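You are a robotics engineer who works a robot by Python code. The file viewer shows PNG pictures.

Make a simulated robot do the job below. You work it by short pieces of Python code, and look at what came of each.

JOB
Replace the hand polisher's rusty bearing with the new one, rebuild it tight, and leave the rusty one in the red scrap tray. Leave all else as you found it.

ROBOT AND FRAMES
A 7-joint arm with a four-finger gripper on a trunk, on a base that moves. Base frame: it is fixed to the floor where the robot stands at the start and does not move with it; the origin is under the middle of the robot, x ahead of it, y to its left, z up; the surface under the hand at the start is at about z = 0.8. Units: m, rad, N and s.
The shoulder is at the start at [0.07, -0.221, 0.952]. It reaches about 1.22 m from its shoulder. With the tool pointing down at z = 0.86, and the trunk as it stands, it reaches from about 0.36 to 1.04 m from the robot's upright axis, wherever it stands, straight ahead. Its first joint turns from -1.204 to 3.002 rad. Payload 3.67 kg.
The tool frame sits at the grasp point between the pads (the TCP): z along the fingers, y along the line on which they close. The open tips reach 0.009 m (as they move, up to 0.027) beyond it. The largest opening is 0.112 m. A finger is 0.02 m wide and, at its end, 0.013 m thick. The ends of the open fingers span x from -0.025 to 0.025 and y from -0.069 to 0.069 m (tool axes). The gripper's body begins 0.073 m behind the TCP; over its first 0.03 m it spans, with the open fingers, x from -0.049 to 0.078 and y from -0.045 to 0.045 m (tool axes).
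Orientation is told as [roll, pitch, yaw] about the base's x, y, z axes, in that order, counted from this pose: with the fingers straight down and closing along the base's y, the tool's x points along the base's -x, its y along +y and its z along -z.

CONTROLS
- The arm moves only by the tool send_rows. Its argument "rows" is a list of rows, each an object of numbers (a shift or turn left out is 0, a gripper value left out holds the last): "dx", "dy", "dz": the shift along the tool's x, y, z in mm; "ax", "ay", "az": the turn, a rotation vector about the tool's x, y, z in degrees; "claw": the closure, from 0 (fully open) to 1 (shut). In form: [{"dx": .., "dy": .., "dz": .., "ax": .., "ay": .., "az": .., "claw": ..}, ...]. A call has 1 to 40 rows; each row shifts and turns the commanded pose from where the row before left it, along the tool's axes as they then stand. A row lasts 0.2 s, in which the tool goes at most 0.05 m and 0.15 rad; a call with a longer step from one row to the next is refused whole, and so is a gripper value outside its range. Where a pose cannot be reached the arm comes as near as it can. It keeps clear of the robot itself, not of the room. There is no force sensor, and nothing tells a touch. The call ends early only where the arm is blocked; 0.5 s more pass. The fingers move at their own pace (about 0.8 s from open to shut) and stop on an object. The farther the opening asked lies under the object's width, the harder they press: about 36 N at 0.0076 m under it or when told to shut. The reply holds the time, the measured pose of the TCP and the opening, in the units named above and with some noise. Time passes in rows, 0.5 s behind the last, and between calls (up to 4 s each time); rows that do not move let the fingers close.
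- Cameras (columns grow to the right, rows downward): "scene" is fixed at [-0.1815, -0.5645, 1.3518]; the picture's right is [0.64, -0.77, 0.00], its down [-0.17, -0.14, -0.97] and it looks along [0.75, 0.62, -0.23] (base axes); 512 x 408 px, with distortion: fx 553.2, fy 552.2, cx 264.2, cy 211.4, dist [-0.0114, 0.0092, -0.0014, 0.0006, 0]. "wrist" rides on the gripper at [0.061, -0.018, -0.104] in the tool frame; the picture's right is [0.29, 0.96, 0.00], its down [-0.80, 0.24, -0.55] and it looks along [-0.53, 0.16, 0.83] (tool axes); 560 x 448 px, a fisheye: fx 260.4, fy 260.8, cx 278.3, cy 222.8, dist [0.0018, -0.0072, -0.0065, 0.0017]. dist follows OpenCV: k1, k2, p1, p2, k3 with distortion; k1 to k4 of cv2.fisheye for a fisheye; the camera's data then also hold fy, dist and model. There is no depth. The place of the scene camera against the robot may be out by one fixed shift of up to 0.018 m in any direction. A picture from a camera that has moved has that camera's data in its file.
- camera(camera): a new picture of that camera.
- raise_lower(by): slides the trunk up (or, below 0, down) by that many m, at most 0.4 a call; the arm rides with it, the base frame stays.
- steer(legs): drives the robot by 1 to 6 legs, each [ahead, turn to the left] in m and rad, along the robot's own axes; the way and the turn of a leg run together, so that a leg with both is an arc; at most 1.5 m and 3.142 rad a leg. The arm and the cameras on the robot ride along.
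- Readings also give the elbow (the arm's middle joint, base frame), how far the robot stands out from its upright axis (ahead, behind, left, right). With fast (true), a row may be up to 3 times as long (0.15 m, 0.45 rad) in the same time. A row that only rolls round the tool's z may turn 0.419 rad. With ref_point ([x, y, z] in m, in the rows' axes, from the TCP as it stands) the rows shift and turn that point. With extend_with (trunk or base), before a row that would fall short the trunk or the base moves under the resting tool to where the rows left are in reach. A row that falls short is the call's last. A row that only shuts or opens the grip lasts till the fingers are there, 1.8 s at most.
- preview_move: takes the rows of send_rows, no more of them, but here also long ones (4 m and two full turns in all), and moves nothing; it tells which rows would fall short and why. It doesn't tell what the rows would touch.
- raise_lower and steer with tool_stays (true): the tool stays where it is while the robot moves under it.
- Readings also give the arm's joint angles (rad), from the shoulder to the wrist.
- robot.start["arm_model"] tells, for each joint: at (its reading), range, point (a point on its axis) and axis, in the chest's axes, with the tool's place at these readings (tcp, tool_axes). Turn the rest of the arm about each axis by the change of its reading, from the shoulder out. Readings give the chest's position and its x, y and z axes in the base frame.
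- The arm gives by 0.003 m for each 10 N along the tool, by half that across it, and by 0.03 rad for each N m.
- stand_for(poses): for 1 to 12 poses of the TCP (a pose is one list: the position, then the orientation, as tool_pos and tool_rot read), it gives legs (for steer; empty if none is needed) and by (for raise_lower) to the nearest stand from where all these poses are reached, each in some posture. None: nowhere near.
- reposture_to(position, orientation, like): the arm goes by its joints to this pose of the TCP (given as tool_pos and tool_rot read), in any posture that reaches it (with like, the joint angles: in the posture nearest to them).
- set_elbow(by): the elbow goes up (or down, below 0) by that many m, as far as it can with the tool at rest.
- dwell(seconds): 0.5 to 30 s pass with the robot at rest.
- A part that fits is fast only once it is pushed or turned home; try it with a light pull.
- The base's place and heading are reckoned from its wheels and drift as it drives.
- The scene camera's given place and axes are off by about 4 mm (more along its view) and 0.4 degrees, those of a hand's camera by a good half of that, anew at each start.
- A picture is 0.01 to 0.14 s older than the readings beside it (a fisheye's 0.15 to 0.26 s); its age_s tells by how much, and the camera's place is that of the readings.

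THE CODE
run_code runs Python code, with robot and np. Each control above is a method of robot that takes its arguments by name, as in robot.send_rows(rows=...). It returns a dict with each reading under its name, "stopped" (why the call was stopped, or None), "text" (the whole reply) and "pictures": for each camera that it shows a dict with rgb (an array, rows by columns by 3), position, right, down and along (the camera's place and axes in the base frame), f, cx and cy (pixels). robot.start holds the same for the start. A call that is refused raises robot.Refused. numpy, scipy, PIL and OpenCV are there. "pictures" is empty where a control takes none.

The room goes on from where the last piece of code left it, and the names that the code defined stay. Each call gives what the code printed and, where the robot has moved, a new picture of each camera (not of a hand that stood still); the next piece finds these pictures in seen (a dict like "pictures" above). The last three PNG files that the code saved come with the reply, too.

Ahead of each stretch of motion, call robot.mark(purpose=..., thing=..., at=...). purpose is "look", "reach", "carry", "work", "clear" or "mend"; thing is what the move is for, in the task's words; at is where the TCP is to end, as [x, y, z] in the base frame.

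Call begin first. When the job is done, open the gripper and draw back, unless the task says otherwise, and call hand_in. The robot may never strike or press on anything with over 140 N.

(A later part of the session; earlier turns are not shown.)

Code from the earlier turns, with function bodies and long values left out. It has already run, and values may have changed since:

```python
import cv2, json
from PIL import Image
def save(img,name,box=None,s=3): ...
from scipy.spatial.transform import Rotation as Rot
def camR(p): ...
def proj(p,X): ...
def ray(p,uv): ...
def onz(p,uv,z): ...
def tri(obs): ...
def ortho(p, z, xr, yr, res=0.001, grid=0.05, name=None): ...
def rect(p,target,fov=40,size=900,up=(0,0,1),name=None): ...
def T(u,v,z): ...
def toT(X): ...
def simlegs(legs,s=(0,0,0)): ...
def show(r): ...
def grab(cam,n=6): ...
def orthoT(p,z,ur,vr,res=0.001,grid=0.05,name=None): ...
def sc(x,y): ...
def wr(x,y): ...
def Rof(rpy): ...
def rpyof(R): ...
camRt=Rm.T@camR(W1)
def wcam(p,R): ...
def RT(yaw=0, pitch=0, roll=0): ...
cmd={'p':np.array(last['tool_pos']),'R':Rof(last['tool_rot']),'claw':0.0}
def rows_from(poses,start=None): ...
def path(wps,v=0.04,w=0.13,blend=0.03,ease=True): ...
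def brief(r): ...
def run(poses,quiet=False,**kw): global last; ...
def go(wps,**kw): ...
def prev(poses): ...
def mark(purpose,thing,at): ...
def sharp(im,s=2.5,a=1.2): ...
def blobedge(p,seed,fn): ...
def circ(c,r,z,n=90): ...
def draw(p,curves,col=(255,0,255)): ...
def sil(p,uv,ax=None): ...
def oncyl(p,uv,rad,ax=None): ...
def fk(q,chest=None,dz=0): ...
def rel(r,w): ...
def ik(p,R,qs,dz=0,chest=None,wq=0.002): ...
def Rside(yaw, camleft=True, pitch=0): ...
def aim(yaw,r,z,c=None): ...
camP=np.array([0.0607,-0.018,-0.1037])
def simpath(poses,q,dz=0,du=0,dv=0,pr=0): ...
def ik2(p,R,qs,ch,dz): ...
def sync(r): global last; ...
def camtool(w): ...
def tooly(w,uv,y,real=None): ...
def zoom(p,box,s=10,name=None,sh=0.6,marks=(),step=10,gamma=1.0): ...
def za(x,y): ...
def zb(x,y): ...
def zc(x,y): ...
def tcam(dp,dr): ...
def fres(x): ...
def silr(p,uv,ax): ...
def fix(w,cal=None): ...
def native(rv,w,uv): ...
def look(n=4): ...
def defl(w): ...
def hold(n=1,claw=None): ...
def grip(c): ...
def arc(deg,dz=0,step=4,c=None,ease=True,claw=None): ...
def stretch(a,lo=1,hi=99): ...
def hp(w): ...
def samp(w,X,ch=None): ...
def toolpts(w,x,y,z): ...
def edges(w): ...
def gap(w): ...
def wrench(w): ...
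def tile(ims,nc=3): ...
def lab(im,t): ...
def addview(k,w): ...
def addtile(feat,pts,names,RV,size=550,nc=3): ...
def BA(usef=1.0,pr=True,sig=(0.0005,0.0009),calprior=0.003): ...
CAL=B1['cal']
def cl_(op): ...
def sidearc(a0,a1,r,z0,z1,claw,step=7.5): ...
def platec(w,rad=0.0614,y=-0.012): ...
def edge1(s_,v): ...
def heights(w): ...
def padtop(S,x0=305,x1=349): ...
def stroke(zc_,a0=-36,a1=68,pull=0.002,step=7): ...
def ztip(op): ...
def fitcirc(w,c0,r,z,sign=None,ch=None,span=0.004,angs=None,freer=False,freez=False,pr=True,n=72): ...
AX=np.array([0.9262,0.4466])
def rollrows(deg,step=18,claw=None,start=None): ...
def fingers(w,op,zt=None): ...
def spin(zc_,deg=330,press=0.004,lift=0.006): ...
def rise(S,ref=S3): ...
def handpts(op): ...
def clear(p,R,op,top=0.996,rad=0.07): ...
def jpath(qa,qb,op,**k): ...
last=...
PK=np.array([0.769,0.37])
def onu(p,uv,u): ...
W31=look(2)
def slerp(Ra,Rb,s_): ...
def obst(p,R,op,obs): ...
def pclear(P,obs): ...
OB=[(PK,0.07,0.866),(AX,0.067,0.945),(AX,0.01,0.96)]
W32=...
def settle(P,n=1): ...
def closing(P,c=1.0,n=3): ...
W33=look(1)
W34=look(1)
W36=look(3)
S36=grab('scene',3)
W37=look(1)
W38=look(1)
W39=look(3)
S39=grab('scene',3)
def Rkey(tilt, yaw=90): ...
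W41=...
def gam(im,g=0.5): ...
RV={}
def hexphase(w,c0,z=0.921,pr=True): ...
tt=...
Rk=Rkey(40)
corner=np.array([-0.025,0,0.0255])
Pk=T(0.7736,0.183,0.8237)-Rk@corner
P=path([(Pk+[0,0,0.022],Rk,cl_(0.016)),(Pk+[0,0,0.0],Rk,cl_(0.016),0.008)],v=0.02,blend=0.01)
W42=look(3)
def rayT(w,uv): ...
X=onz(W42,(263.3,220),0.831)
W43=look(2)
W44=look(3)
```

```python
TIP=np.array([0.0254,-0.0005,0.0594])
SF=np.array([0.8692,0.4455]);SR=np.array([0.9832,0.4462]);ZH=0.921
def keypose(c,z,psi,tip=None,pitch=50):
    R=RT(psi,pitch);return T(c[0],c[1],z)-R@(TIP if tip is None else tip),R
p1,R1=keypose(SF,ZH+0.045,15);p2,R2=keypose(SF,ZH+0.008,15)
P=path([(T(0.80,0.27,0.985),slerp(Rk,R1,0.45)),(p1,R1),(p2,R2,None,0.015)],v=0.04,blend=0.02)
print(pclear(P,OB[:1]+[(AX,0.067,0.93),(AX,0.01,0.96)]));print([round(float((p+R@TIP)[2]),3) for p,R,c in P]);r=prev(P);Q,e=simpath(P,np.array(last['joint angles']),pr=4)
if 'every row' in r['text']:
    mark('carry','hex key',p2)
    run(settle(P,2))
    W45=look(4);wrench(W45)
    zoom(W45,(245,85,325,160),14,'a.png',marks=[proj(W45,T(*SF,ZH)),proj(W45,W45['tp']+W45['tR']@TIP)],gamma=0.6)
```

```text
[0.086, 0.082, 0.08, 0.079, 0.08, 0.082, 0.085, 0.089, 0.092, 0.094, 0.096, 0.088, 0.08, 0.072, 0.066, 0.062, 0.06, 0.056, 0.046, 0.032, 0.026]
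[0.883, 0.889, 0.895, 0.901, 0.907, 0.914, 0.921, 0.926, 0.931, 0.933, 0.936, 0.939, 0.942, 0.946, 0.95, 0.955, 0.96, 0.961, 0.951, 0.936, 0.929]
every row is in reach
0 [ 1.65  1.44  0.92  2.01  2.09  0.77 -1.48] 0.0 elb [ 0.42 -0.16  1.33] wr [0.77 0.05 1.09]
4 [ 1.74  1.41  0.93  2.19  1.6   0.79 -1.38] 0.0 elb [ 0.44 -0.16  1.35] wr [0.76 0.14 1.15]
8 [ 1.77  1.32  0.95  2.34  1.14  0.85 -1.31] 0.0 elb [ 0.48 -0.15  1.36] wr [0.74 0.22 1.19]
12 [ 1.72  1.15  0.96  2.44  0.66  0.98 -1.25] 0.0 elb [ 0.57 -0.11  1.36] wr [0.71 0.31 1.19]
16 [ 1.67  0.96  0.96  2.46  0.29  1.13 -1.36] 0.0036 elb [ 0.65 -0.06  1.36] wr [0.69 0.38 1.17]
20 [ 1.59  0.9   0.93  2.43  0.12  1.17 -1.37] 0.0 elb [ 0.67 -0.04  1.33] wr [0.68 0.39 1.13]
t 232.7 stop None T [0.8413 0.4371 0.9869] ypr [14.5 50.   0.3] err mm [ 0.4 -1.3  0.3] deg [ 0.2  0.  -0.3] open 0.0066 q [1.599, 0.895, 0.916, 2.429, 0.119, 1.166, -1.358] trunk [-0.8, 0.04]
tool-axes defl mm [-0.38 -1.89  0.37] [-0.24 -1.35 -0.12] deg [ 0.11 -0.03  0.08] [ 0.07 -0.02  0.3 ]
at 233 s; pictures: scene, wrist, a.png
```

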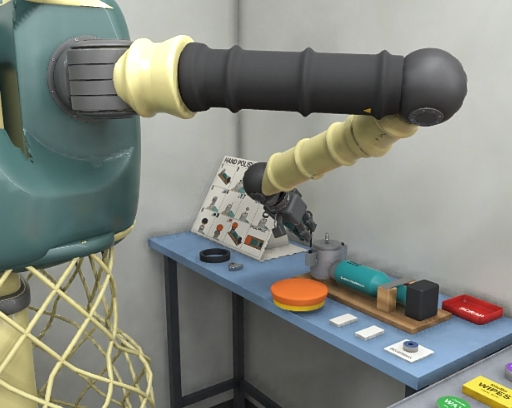

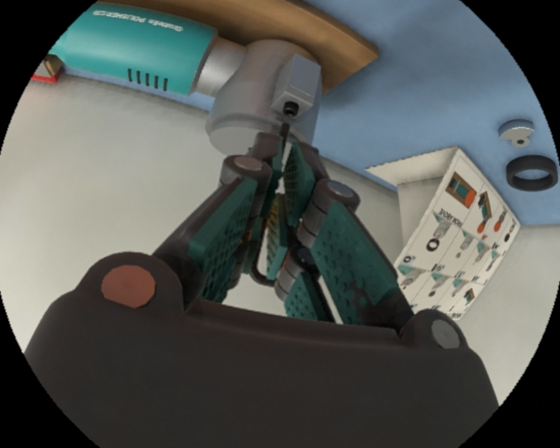

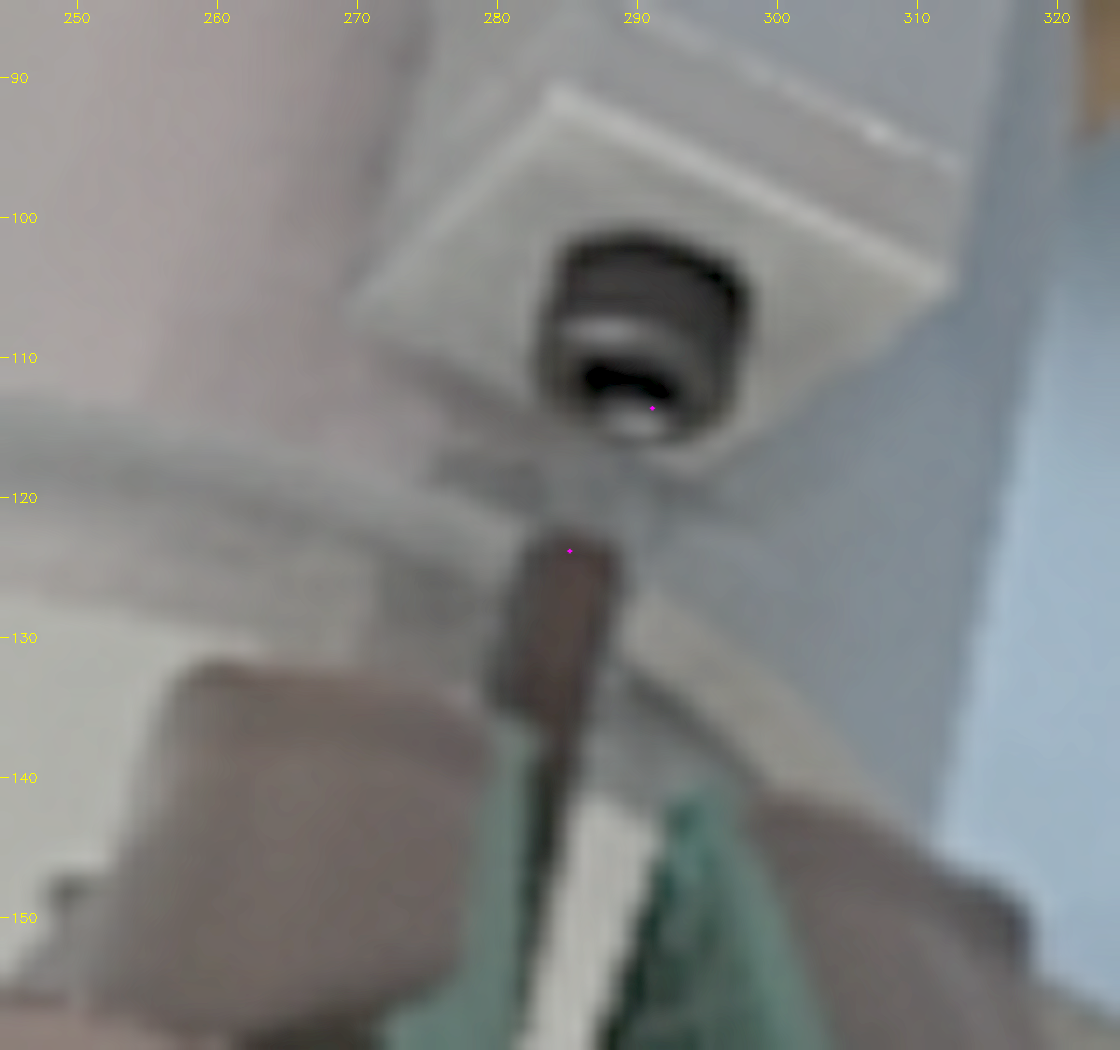

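```python
def bestpose(w,wc=1.0):
    """blend of the two noisy readings and (in free air) the command"""
    p=(w['tp']+np.array(last['tool_pos'])+wc*cmd['p'])/(2+wc)
    R=Rot.from_matrix([w['tR'],Rof(last['tool_rot']),cmd['R']]).mean([1,1,wc+1e-9]).as_matrix()
    q=dict(w);q['tp']=p;q['tR']=R;q['position']=p+R@(camP+CAL['dp']);M=R@Rot.from_rotvec(CAL['dr']).as_matrix()@camRt;q['right'],q['down'],q['along']=M.T
    return q
TIP=TIP-0.0009*np.array([np.cos(np.radians(40)),0,np.sin(np.radians(40))])
w=bestpose(W45);S_=toT(onz(w,(289.7,112.1),ZH));K_=toT(w['tp']+w['tR']@TIP);print(S_,K_,proj(w,w['tp']+w['tR']@TIP),toT(w['tp']-cmd['p']))
tgt=np.array([0.8688,0.4455])
d=S_[:2]-K_[:2];print(d)
dd=np.array([0.5*d[0]+0.5*(SF[0]-K_[0]),d[1]])
pn=cmd['p']+T(dd[0],dd[1],ZH+0.001-K_[2])
run(settle(path([(pn,cmd['R'])],v=0.004),2))
W46=look(4);wrench(W46);S46=grab('scene',4);w=bestpose(W46)
def upv(w,c,z,half=0.016,size=800,g=0.55,name=None,marks=()):
    X=T(c[0],c[1],z);d=np.linalg.norm(X-w['position']);rv=rect(w,X,np.degrees(2*np.arctan(half/d)),size)
    im=gam(sharp(rv['rgb'],size/90,0.7),g)
    for m in marks:
        u=proj(rv,m);cv2.circle(im,(int(u[0]),int(u[1])),2,(255,0,255),-1)
    rv['im']=im
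    if name: Image.fromarray(im).save(name)
    return rv
rv=upv(w,SF,ZH,marks=[T(*SF,ZH),w['tp']+w['tR']@TIP]);Image.fromarray(np.hstack([rv['im'],zoom(S46,(295,228,327,260),25,gamma=0.7)])).save('a.png')
```

```text
[0.8678 0.4448 0.921 ] [0.8697 0.4445 0.93  ] [284.8612 125.0553] [ 0.0005 -0.001   0.0001]
[-0.0019  0.0003]
t 234.0 stop None T [0.8385 0.4382 0.979 ] ypr [14.5 50.   0.3] err mm [-1.1 -0.5  0.4] deg [ 0.2  0.  -0.3] open 0.0066 q [1.587, 0.888, 0.911, 2.424, 0.101, 1.169, -1.349] trunk [-0.8, 0.04]
tool-axes defl mm [-1.49 -1.8  -0.  ] [ 0.51 -0.23 -1.19] deg [ 0.12 -0.05  0.16] [ 0.07 -0.02  0.3 ]
at 234 s; pictures: scene, wrist, a.png
```

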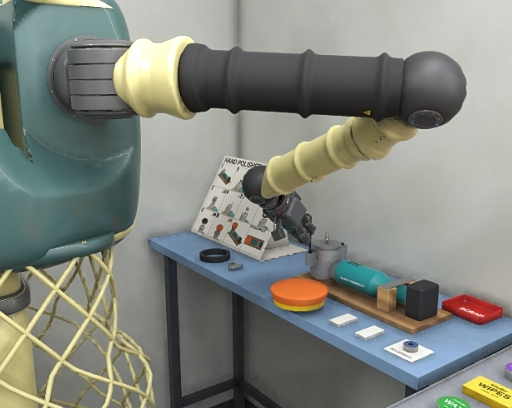

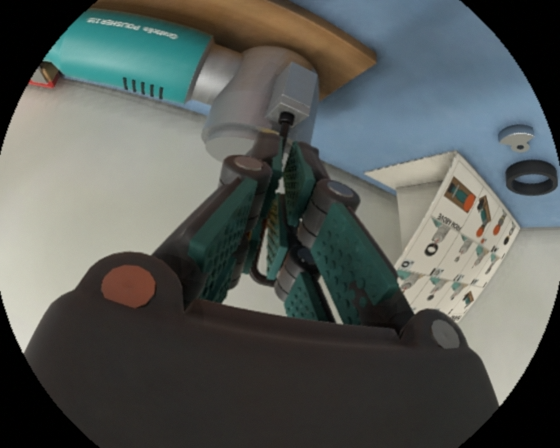

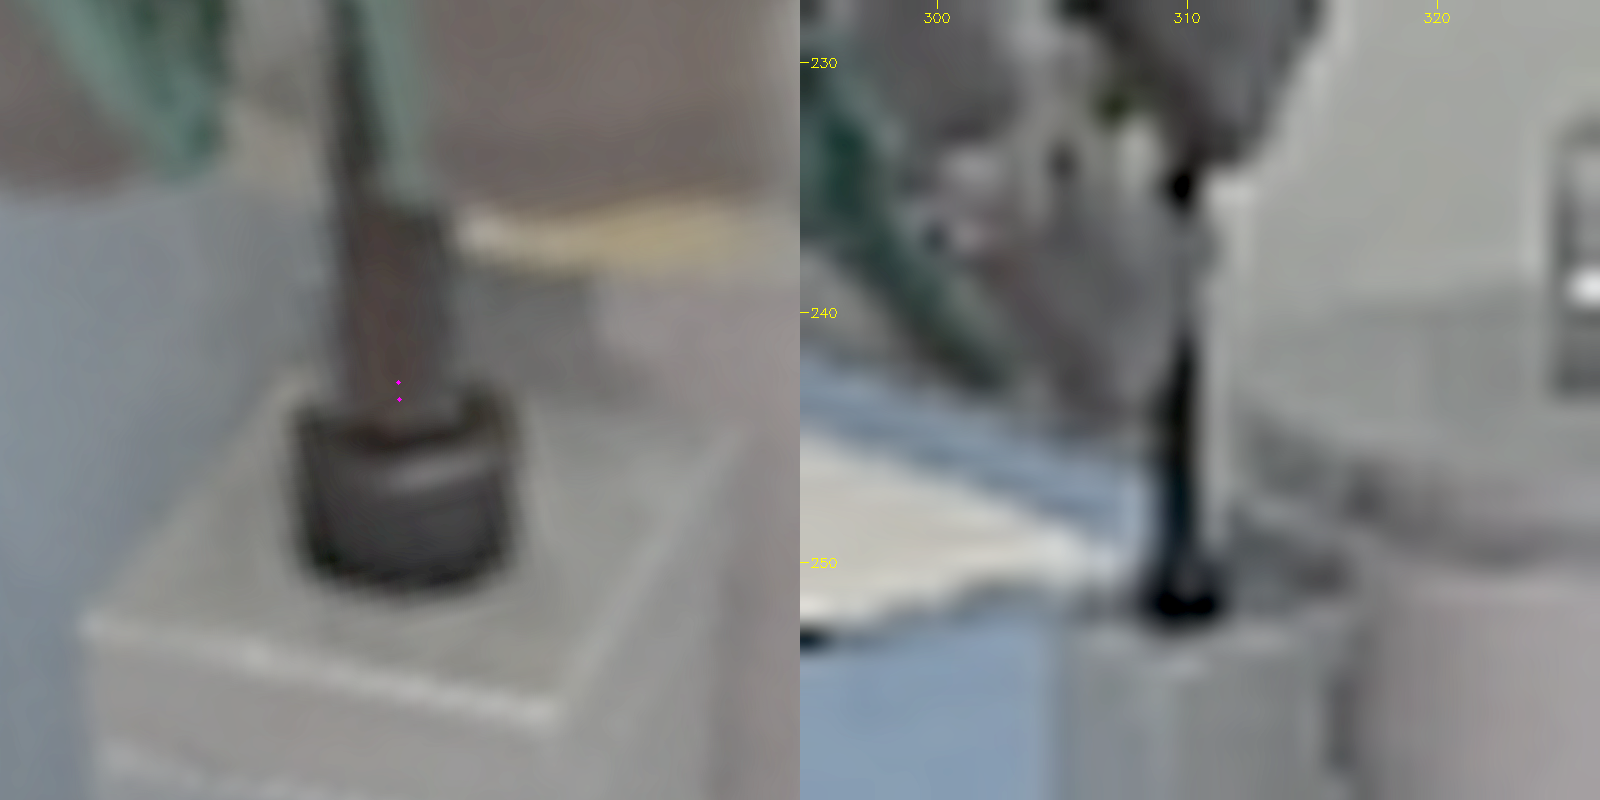

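```python
def darkc(S,rows,x0,x1):
    im=S['rgb'].astype(float).mean(2);out=[]
    for y in rows:
        v=im[y,x0:x1+1];bg=np.linspace(v[0],v[-1],len(v));d=np.clip(1-v/bg,0,None);out.append((d*np.arange(x0,x1+1)).sum()/d.sum())
    return np.round(out,2)
print('head',darkc(S39,range(249,254),307,313),darkc(S36,range(249,254),307,313))
print('key',darkc(S46,range(242,254),307,313))
print(S46['rgb'].mean(2)[240:254,305:315].round())
print(S39['rgb'].mean(2)[244:254,305:315].round())
```

```text
head [310.37 309.89 309.93 309.87 309.82] [310.36 309.87 309.91 309.86 309.87]
key [309.78 309.6  309.43 309.49 309.35 309.53 310.01 309.88 309.91 309.85 309.8  309.72]
[[ 57.  60.  60.  67.  72.  69. 107. 126. 125. 124.]
 [ 50.  56.  65.  72.  72.  52. 108. 121. 119. 118.]
 [ 48.  50.  63.  75.  66.  33. 107. 117. 116. 118.]
 [ 50.  49.  61.  72.  44.  30. 103. 109. 117. 118.]
 [ 63.  54.  55.  58.  29.  29.  99.  99. 101. 113.]
 [ 72.  69.  72.  72.  35.  30.  98.  96.  83.  90.]
 [102. 100.  90.  75.  34.  31. 101.  96.  81.  79.]
 [117. 118. 112. 105.  45.  30.  98.  99.  84.  74.]
 [115. 112. 116. 114.  48.  29.  87.  76.  93.  93.]
 [165. 137. 127. 112.  48.  30.  75.  64.  65.  73.]
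 [170. 157. 145.  94.  36.  32.  44.  57.  63.  62.]
 [133. 113. 104.  61.  21.  30.  28.  59.  72.  67.]
 [105.  87.  82.  54.  21.  18.  27.  71.  79.  81.]
 [109. 110. 114.  96.  70.  71.  88. 105. 112. 105.]]
[[ 84.  87.  94.  93.  95.  97. 101. 100. 105. 113.]
 [ 81.  80.  82.  84.  91. 102. 102.  97.  89.  96.]
 [102. 101.  94.  83.  84. 100. 102.  96.  83.  87.]
 [114. 113. 111. 108. 104.  95.  95.  98.  88.  83.]
 [115. 113. 115. 117. 113.  97.  88.  86.  96.  94.]
 [165. 137. 126. 117. 101.  88.  83.  75.  69.  76.]
 [165. 143. 137.  92.  40.  41.  46.  59.  63.  69.]
 [128. 102. 102.  63.  22.  28.  26.  51.  66.  63.]
 [105.  84.  78.  54.  20.  17.  22.  59.  67.  68.]
 [111. 110. 114.  93.  66.  63.  74.  95. 103.  98.]]
at 234 s; pictures: none, as the robot has not moved
```

```python
def hdir(a): return np.array([np.cos(np.radians(a)),np.sin(np.radians(a))])
d=0.0008*hdir(15)+0.0002*hdir(-75)
pa=cmd['p']+T(*d,0);mark('work','hex key in the front screw',pa-[0,0,0.004])
run([(pa,cmd['R'],1.0),(pa-[0,0,0.0015],cmd['R'],1.0),(pa-[0,0,0.003],cmd['R'],1.0),(pa-[0,0,0.0036],cmd['R'],1.0),(pa-[0,0,0.0036],cmd['R'],1.0)])
W47=look(3);wrench(W47);S47=grab('scene',3)
def headpix(w,box=(262,95,312,145),s=16): return zoom(w,box,s,gamma=0.55)
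Image.fromarray(np.hstack([headpix(W46),headpix(W47)])).save('a.png');print(darkc(S47,range(243,254),307,313))
```

```text
t 235.1 stop None T [0.8408 0.4379 0.9755] ypr [14.6 50.2  0.2] err mm [ 0.3 -0.8  0.5] deg [ 0.2 -0.2 -0.2] open 0.0066 q [1.555, 0.892, 0.925, 2.412, 0.08, 1.173, -1.353] trunk [-0.8, 0.04]
tool-axes defl mm [-1.9  -0.22 -0.58] [-0.4  -0.85 -0.26] deg [ 0.26 -0.26  0.14] [ 0.1  -0.19  0.23]
[310.09 310.01 309.72 309.62 309.89 310.19 310.04 309.89 309.86 309.81 309.7 ]
at 235 s; pictures: scene, wrist, a.png
```

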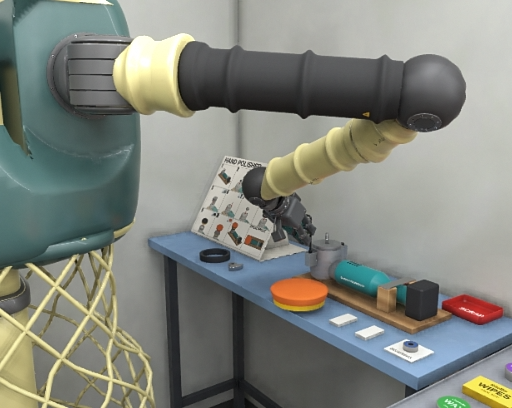

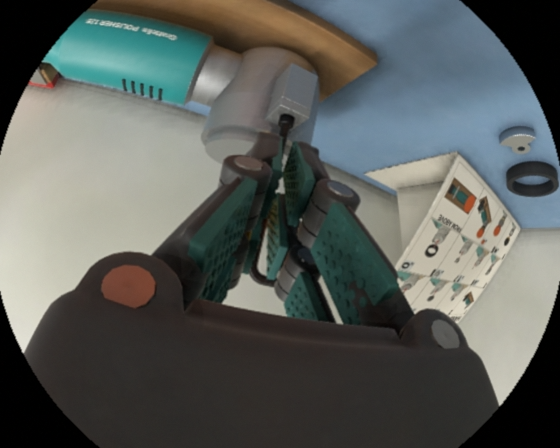

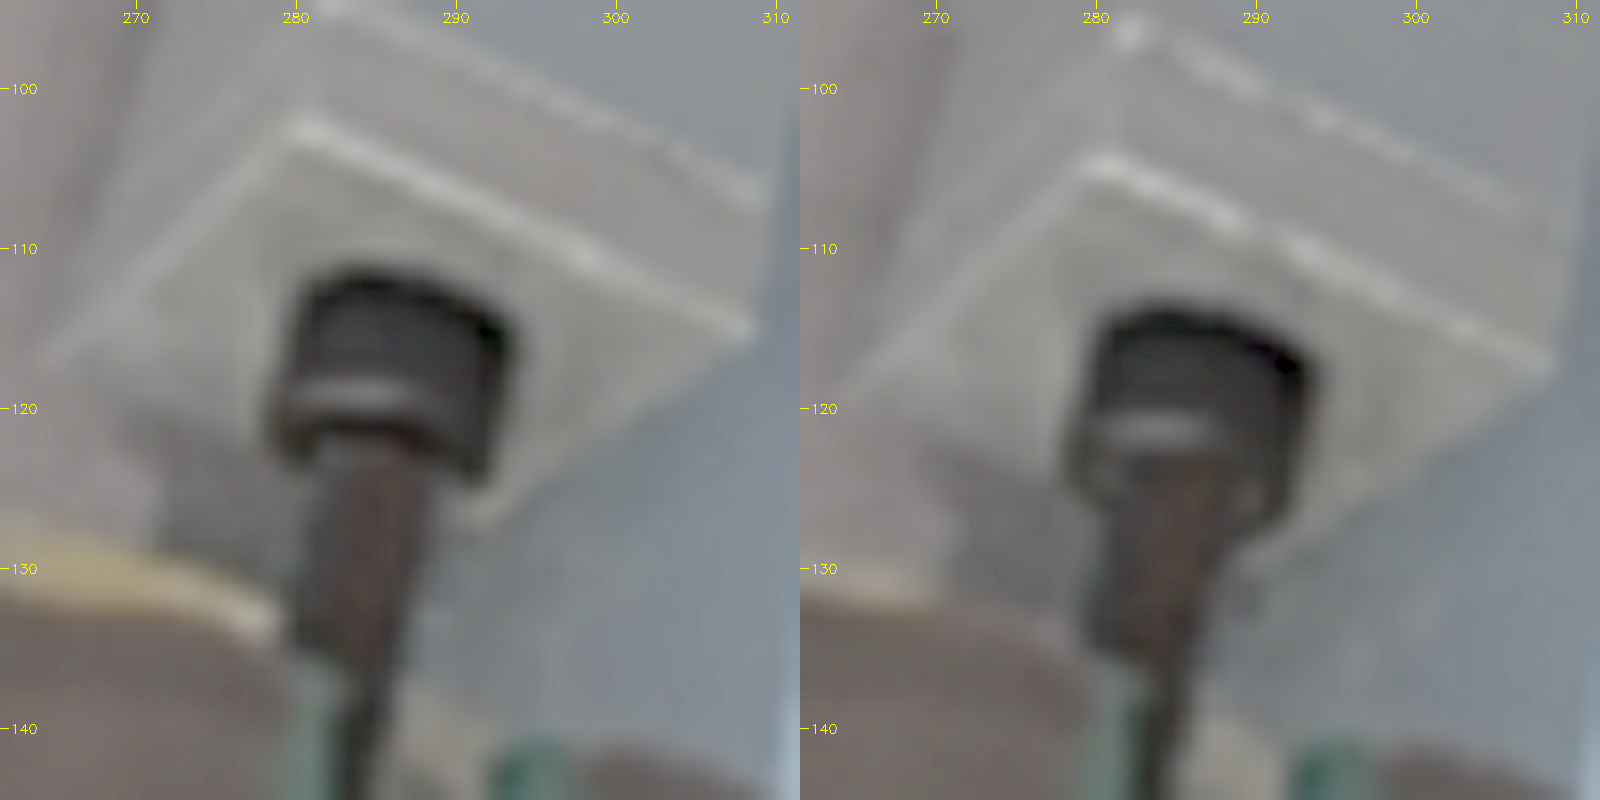

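```python
def headc(w,box=(274,106,298,130),pr=False):
    g=w['rgb'].astype(float).mean(2);col=g[100:135,283:291].mean(1);hi=np.median(col[2:8]);lo=col.min();h=(hi+lo)/2
    i=np.argmax(col<h);return round(100+i-1+(col[i-1]-h)/(col[i-1]-col[i]),2)
print(headc(W46),headc(W47))
def keyaxis(): return toT(cmd['p']+cmd['R']@TIP)[:2]
KA=keyaxis();y0=headc(W47);psi=15;Ws=[W47]
run([(cmd['p']-[0,0,0.0008],cmd['R'],1.0)],quiet=True)
for i in range(4):
    run(settle(arc(12,step=3,c=KA,ease=False)));psi+=12
    w=look(2);Ws.append(w);wrench(w);y=headc(w);print(psi,y)
    if y>y0+1.3: break
W48=w;Image.fromarray(tile([headpix(w,s=10) for w in Ws])).save('a.png')
```

```text
111.03 113.33
t 236.9 stop None T [0.8419 0.432  0.9755] ypr [26.8 49.8  0.1] err mm [-0.7 -1.   1.3] deg [-0.1  0.2 -0.1] open 0.0066 q [1.634, 0.963, 0.855, 2.393, 0.058, 0.908, -1.492] trunk [-0.8, 0.04]
tool-axes defl mm [-1.53 -1.09 -1.46] [-0.27 -0.55 -1.66] deg [0.21 0.27 0.02] [0.06 0.21 0.1 ]
27 117.32
at 237 s; pictures: scene, wrist, a.png
```

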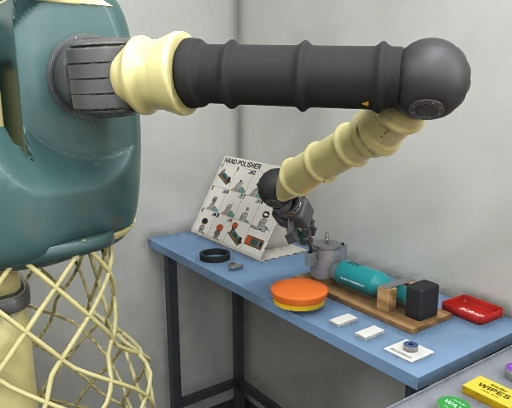

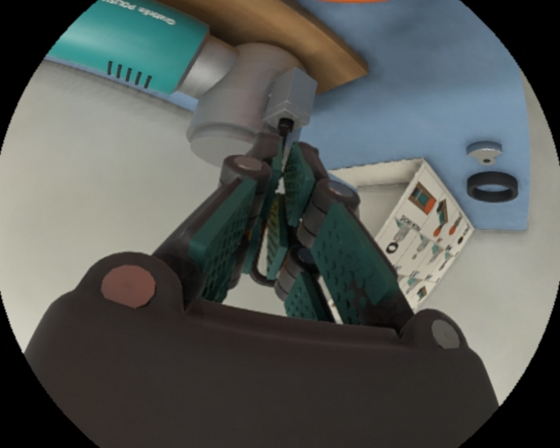

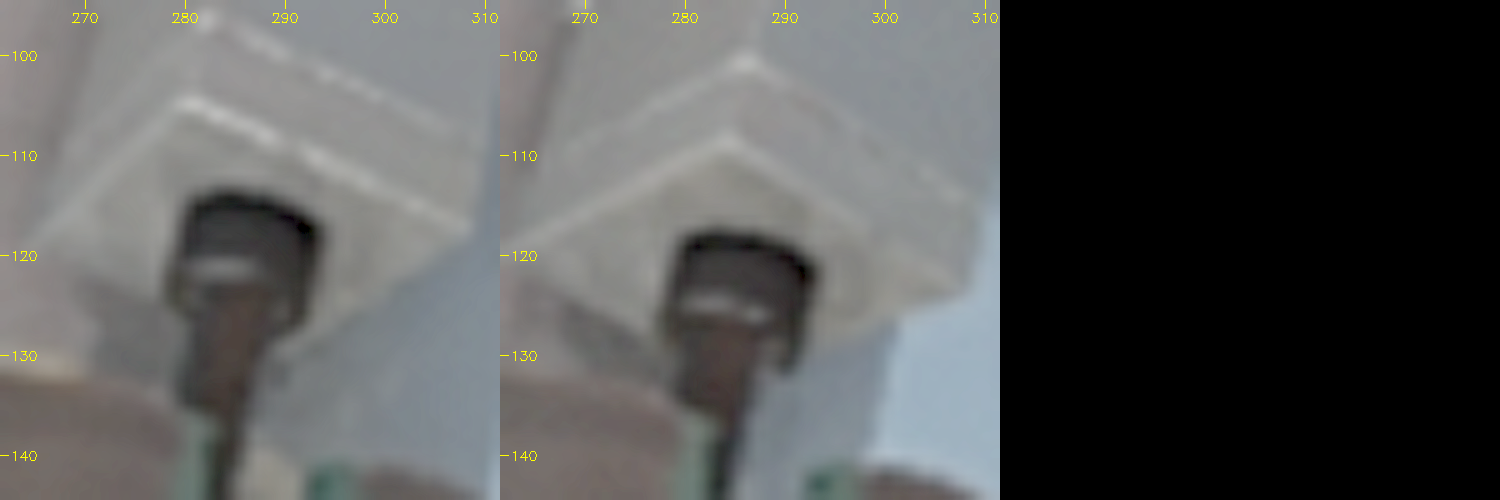

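```python
Image.fromarray(np.hstack([zoom(w,(240,245,290,295),11,gamma=0.6) for w in(W44,W47,W48)])).save('a.png')
S48=grab('scene',3)
Image.fromarray(np.hstack([zoom(S,(290,205,327,260),14,gamma=0.7) for S in(S46,S47,S48)])).save('b.png')
for w in(W46,W47,W48): print(toT(w['tp']+w['tR']@TIP),toT(onz(w,(286.5,headc(w)+11.2),ZH)))
print(toT(cmd['p']+cmd['R']@TIP),toT(np.array(last['tool_pos'])+Rof(last['tool_rot'])@TIP));p,R,_,_=fk(last['joint angles']);print(toT(p+R@TIP))
```

```text
[0.8694 0.4443 0.9231] [0.8689 0.4447 0.921 ]
[0.8699 0.4457 0.9202] [0.8672 0.4456 0.921 ]
[0.869  0.4445 0.9195] [0.8691 0.4463 0.921 ]
[0.8688 0.4458 0.9175] [0.8679 0.4447 0.9187]
[0.869  0.4464 0.9202]
at 237 s; pictures: a.png, b.png
```

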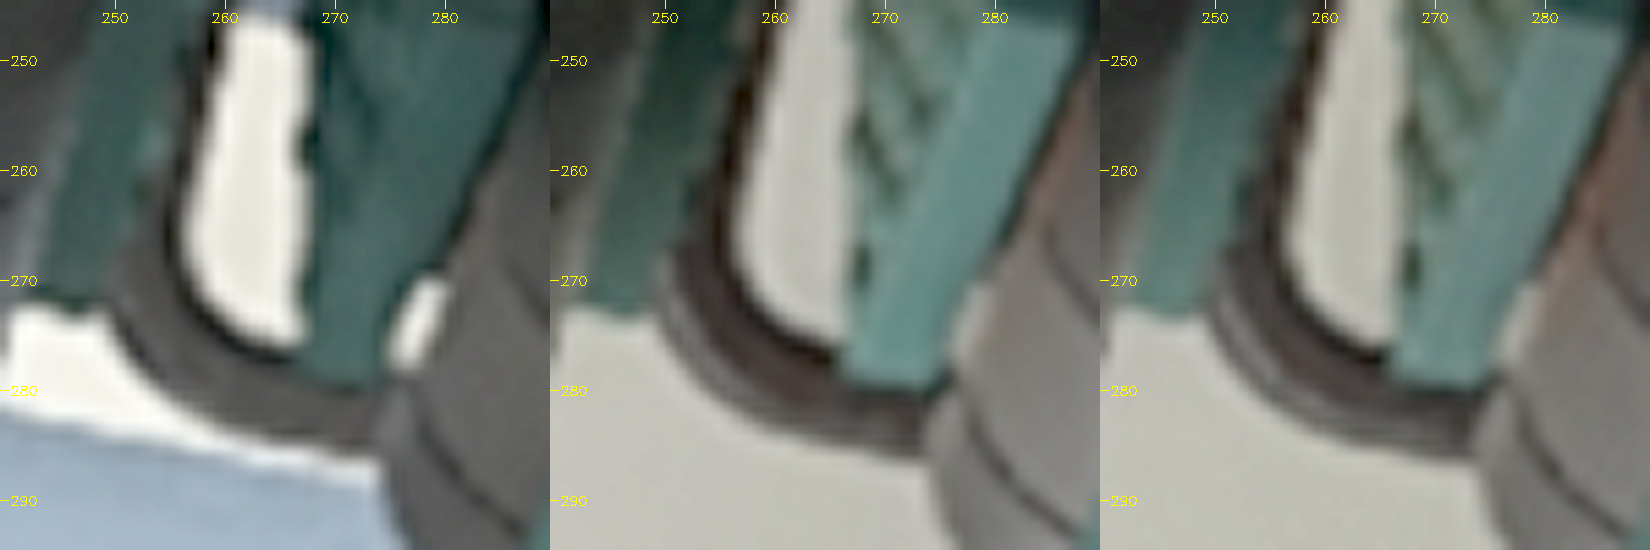

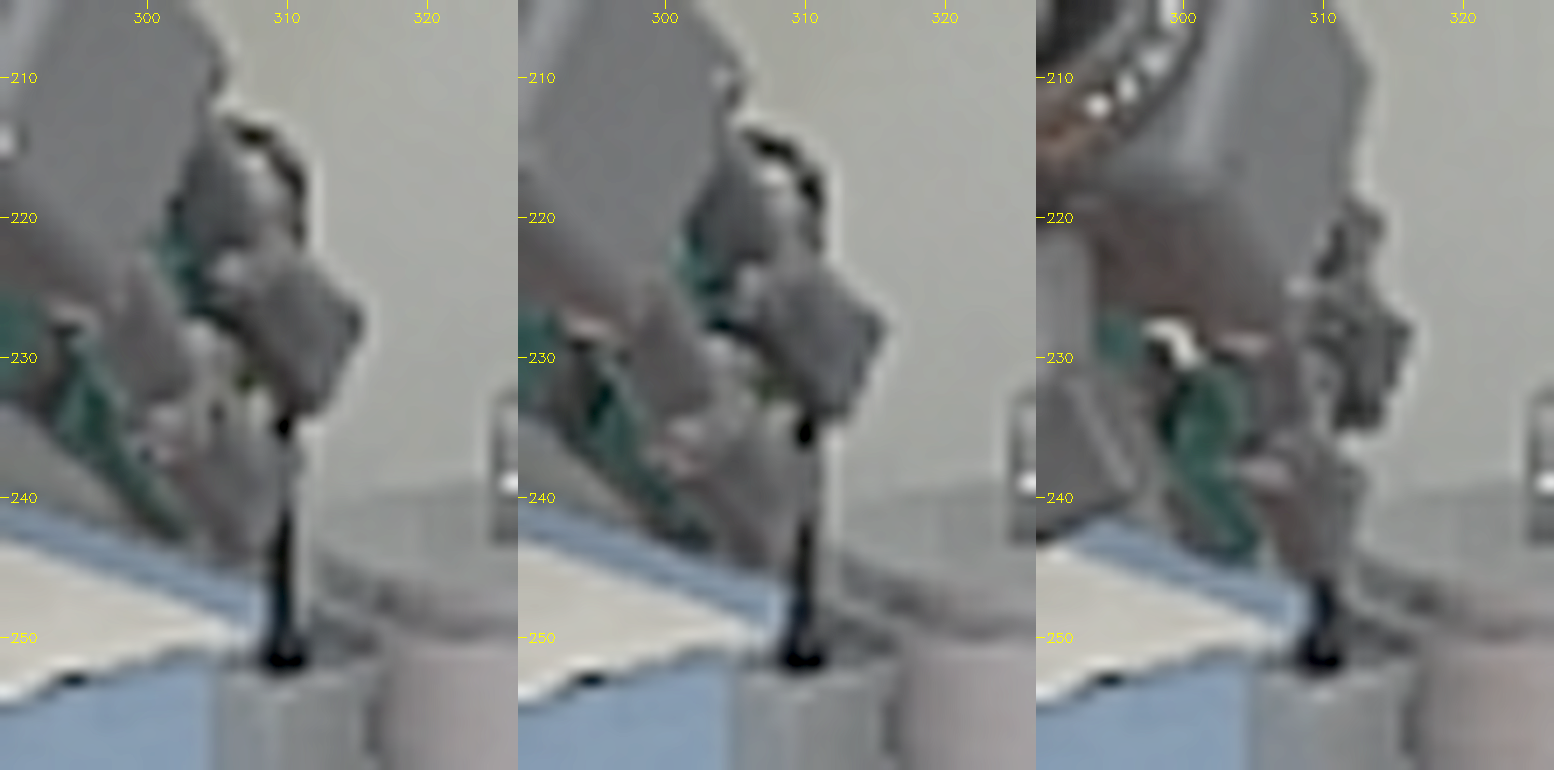

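```python
run(settle(path([(cmd['p']-[0,0,0.002],cmd['R'])],v=0.001),2))
W49=look(3);wrench(W49);print(headc(W49),toT(W49['tp']+W49['tR']@TIP),toT(np.array(last['tool_pos'])+Rof(last['tool_rot'])@TIP))
Image.fromarray(np.hstack([headpix(W48),headpix(W49)])).save('a.png')
```

```text
t 237.9 stop None T [0.8426 0.4333 0.9734] ypr [26.9 50.2 -0. ] err mm [-0.   0.3  1.2] deg [ 0.1 -0.2 -0.1] open 0.0066 q [1.623, 0.965, 0.857, 2.391, 0.04, 0.909, -1.487] trunk [-0.8, 0.04]
tool-axes defl mm [-0.62 -0.94 -1.81] [-0.98  0.3  -0.66] deg [ 0.35 -0.24 -0.02] [ 0.07 -0.25  0.06]
118.22 [0.8687 0.4443 0.9173] [0.869  0.4462 0.9168]
at 238 s; pictures: scene, wrist, a.png
```

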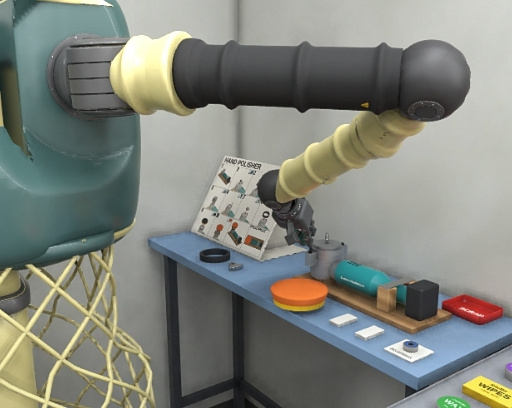

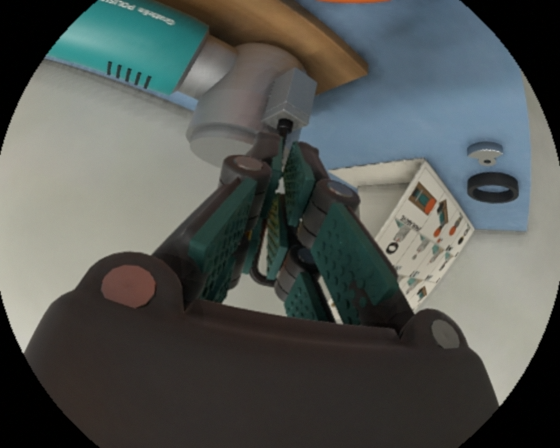

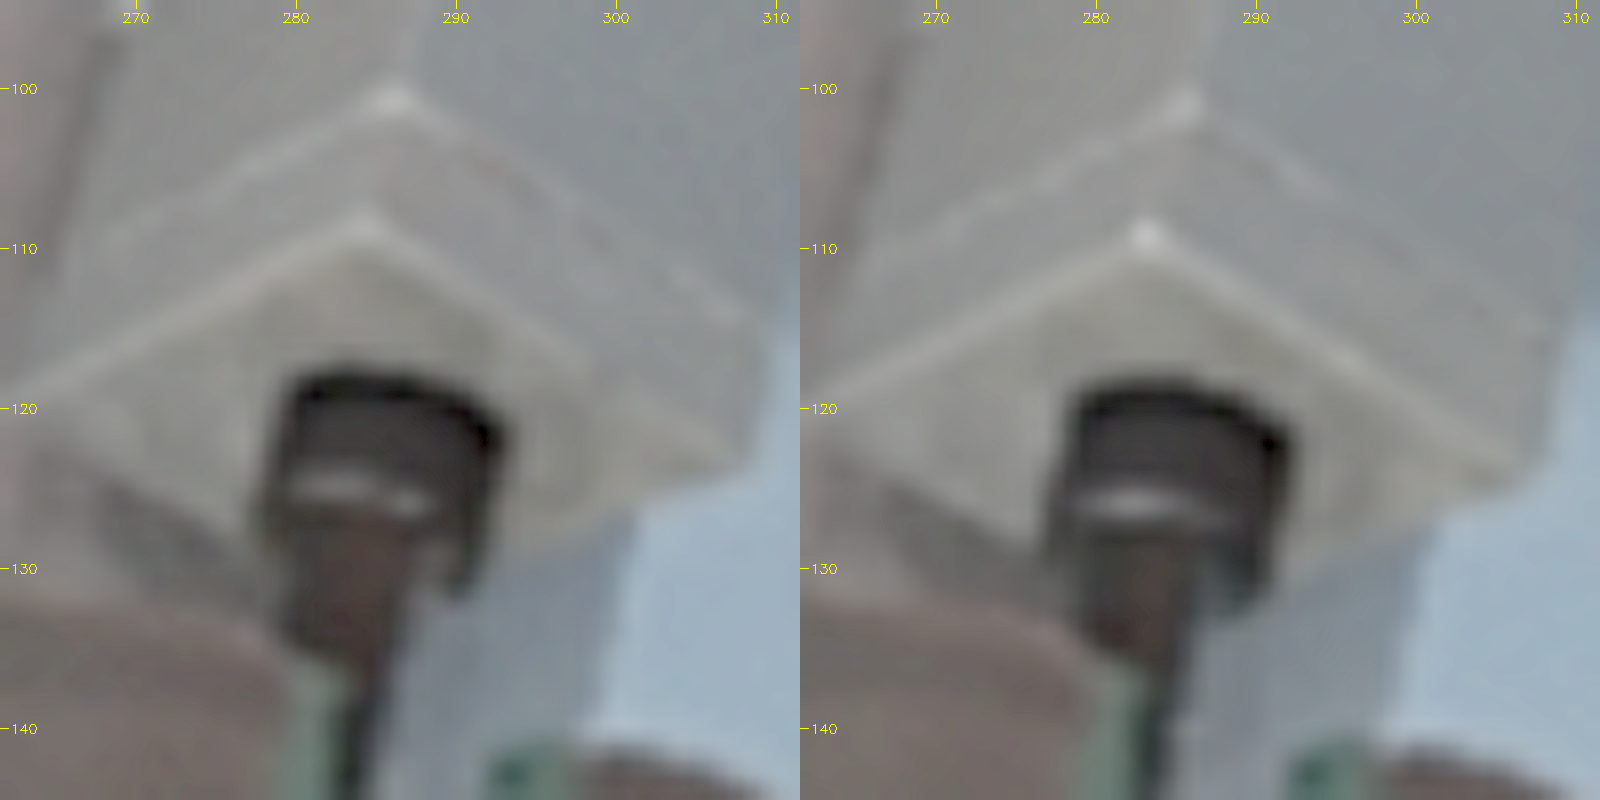

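```python
mark('clear','hex key',cmd['p'])
p0=cmd['p']+[0,0,0.001];R_=cmd['R'];c1=cl_(0.017)
run([(p0,R_,1.0),(p0,R_,c1),(p0,R_,c1),(p0,R_,c1),(p0,R_,c1)])
W50=look(3);S50=grab('scene',2)
Image.fromarray(np.hstack([zoom(W49,(230,100,330,300),5,gamma=0.7),zoom(W50,(230,100,330,300),5,gamma=0.7)])).save('a.png')
```

```text
t 239.2 stop None T [0.8422 0.433  0.975 ] ypr [26.8 50.2 -0. ] err mm [-0.4  0.   1.8] deg [ 0.1 -0.2 -0.2] open 0.0168 q [1.627, 0.963, 0.857, 2.391, 0.044, 0.908, -1.485] trunk [-0.8, 0.04]
at 239 s; pictures: scene, wrist, a.png
```

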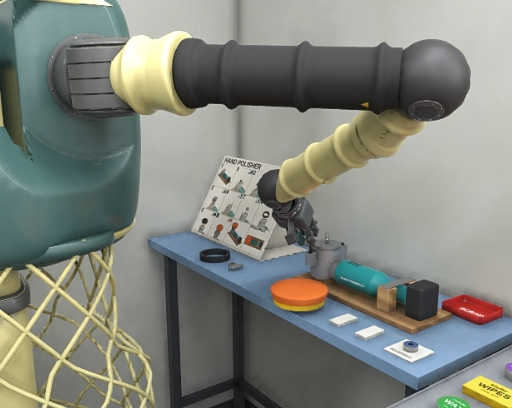

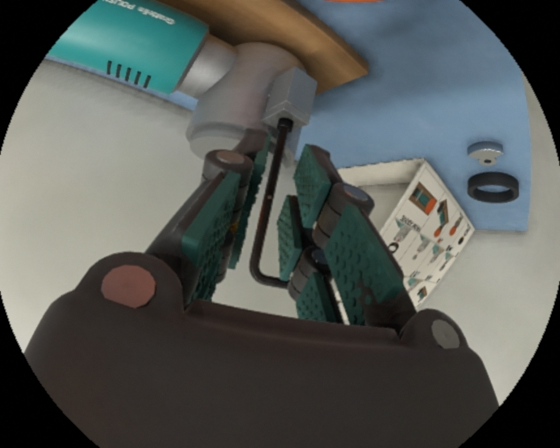

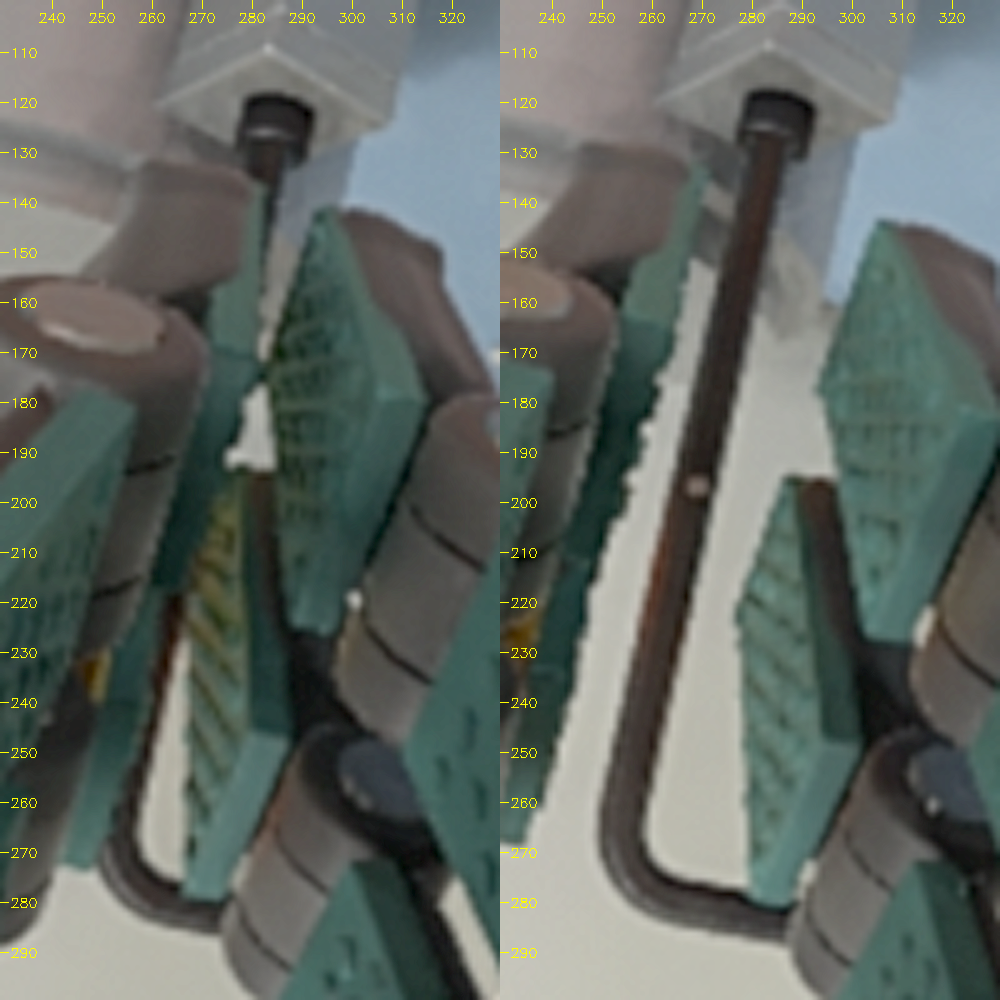

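```python
def handboxes(op):
    zt=ztip(op);B=[]
    for sd in(-1,1):
        y=sorted([sd*op/2,sd*(op/2+0.014)]);B.append(([-0.026,y[0],zt-0.04],[0.026,y[1],zt]))
        y=sorted([sd*(op/2+0.001),sd*(op/2+0.024)]);B.append(([-0.027,y[0],zt-0.06],[0.027,y[1],zt-0.038]))
        y=sorted([sd*min(op/2+0.001,0.015),sd*max(op/2+0.022,0.04)]);B.append(([-0.027,y[0],-0.075],[0.027,y[1],zt-0.058]))
    B+=[([-0.049,-0.046,-0.15],[0.045,0.046,-0.073]),([0.04,-0.046,-0.14],[0.09,0.01,-0.088]),([-0.045,-0.045,-0.27],[0.045,0.045,-0.15])]
    return np.array(B)
def hclear(p,R,op,X):
    L=(X-p)@R;B=handboxes(op);d=np.maximum(B[:,None,0]-L[None],L[None]-B[:,None,1])
    return np.where((d<0).all(2),d.max(2),np.linalg.norm(np.maximum(d,0),axis=2)).min()
def pcl(P,X,sub=3):
    out=[];p0,R0_,c0=cmd['p'],cmd['R'],cmd['claw']
    for p,R,c in P:
        out.append(round(min(hclear(p0+(p-p0)*s_,slerp(R0_,R,s_),(1-(c0+(c-c0)*s_))*0.1121,X) for s_ in np.linspace(0,1,sub+1)[1:])*1000));p0,R0_,c0=p,R,c
    return out
def cylpts(c,r,z0,z1,nz=3): return np.vstack([circ(c,r,z,24) for z in np.linspace(z0,z1,nz)]+[circ(c,r*k,z1,12) for k in(0.01,0.35,0.7)])
def keypts(c,ztip_,ang):
    return np.array([T(*c,z) for z in np.linspace(ztip_,ztip_+0.093,20)]+[T(*(c+hdir(ang)*s_),ztip_+0.093) for s_ in np.linspace(0,0.034,10)])
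HEAD=np.vstack([cylpts(AX,0.043,0.84,0.928),cylpts(AX,0.005,0.93,0.959),cylpts(SF,0.012,0.88,0.921),cylpts(SR,0.012,0.88,0.921)])
PLATE=cylpts(PK,0.07,0.83,0.866)
WALL=np.array([T(1.112,v_,z) for v_ in np.arange(0,0.8,0.02) for z in np.arange(0.82,1.3,0.02)])
KA=np.array([0.8689,0.4455]);kang=117.0;kz=0.917
KP=keypts(KA,kz,kang)
def kgrip(c,kz,yaw,xk=0.0,depth=0.011):
    R=RT(yaw);return T(*c,kz+0.093+0.0255-depth)-R[:,0]*xk,R
pg,Rg=kgrip(KA,kz,-63,-0.015)
back=cmd['p']-T(*hdir(27)*0.03,-0.004)
P=path([(back,cmd['R'],None,0.015),(T(0.83,0.43,1.06),slerp(cmd['R'],Rg,0.55)),(pg+[0,0,0.032],Rg,cl_(0.018)),(pg+[0,0,0.02],Rg,None,0.01)],v=0.04,blend=0.012)
print(pcl(P,KP),pcl(P,np.vstack([HEAD,PLATE])));r=prev(P);Q,e=simpath(P,np.array(last['joint angles']),pr=4)
```

```text
[8, 9, 18, 18, 13, 9, 10, 15, 21, 27, 28, 24, 21, 20, 20, 20, 16, 12] [23, 31, 42, 51, 58, 65, 74, 83, 93, 98, 98, 94, 89, 85, 81, 76, 69, 65]
every row is in reach
0 [ 1.63  0.98  0.85  2.4   0.03  0.91 -1.49] 0.0 elb [ 0.64 -0.07  1.35] wr [0.68 0.35 1.12]
4 [ 1.67  0.96  0.92  2.46  0.33  1.07 -1.37] 0.0025 elb [ 0.65 -0.06  1.36] wr [0.68 0.38 1.17]
8 [ 1.75  0.88  1.08  2.43  0.84  1.25 -1.11] 0.0 elb [ 0.68 -0.03  1.4 ] wr [0.72 0.42 1.24]
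12 [ 1.74  0.81  1.19  2.27  1.26  1.31 -0.87] 0.0 elb [ 0.71 -0.    1.41] wr [0.8  0.45 1.27]
16 [ 1.69  0.76  1.25  2.12  1.52  1.32 -0.69] 0.0 elb [0.72 0.01 1.39] wr [0.86 0.46 1.27]
17 [ 1.69  0.76  1.24  2.11  1.52  1.32 -0.69] 0.0 elb [0.72 0.01 1.39] wr [0.86 0.46 1.27]
at 239 s; pictures: scene, wrist
```

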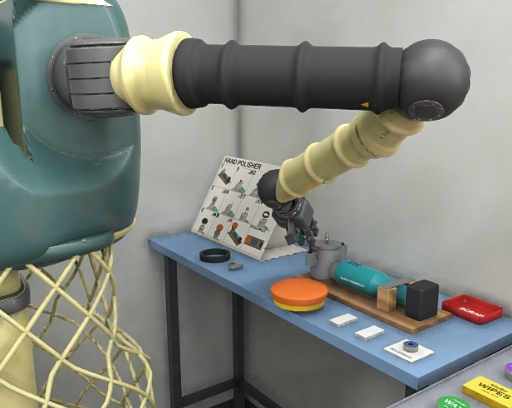

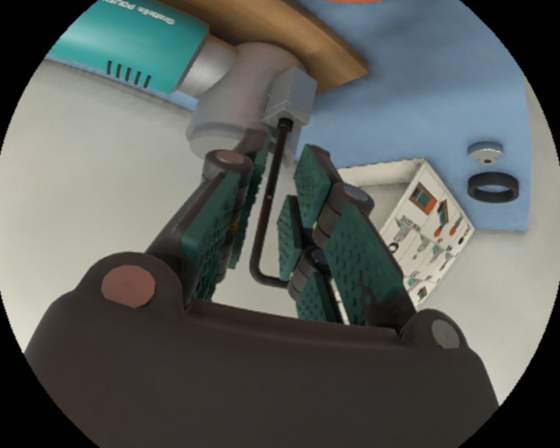

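```python
back=cmd['p']-T(*hdir(27)*0.032,-0.002)
P=path([(back,cmd['R'],None,0.015),(T(0.823,0.425,1.062),slerp(cmd['R'],Rg,0.5)),(pg+[0,0,0.032],Rg,cl_(0.018)),(pg+[0,0,0.02],Rg,None,0.01)],v=0.04,blend=0.012)
cl=pcl(P,KP);print(cl);r=prev(P)
if 'every row' in r['text'] and min(cl[2:])>=9:
    mark('reach','hex key',pg)
    run(settle(P))
    W51=look(3);wrench(W51);w=bestpose(W51)
    zoom(w,(220,100,350,260),7,'a.png',marks=list(proj(w,KP[[0,10,19,24,29]])),gamma=0.7)
```

```text
[8, 9, 19, 21, 16, 14, 16, 23, 30, 35, 32, 27, 23, 21, 20, 20, 16, 12]
every row is in reach
t 243.1 stop None T [0.861  0.4586 1.0451] ypr [-63.   -0.1   0. ] err mm [-1.1 -0.3  0.6] deg [ 0.1  0.  -0. ] open 0.0168 q [1.705, 0.757, 1.23, 2.115, 1.529, 1.307, -0.691] trunk [-0.8, 0.04]
tool-axes defl mm [ 0.56 -0.7  -0.82] [ 0.23 -1.09 -0.6 ] deg [0.08 0.24 0.06] [-0.    0.06  0.05]
at 243 s; pictures: scene, wrist, a.png
```

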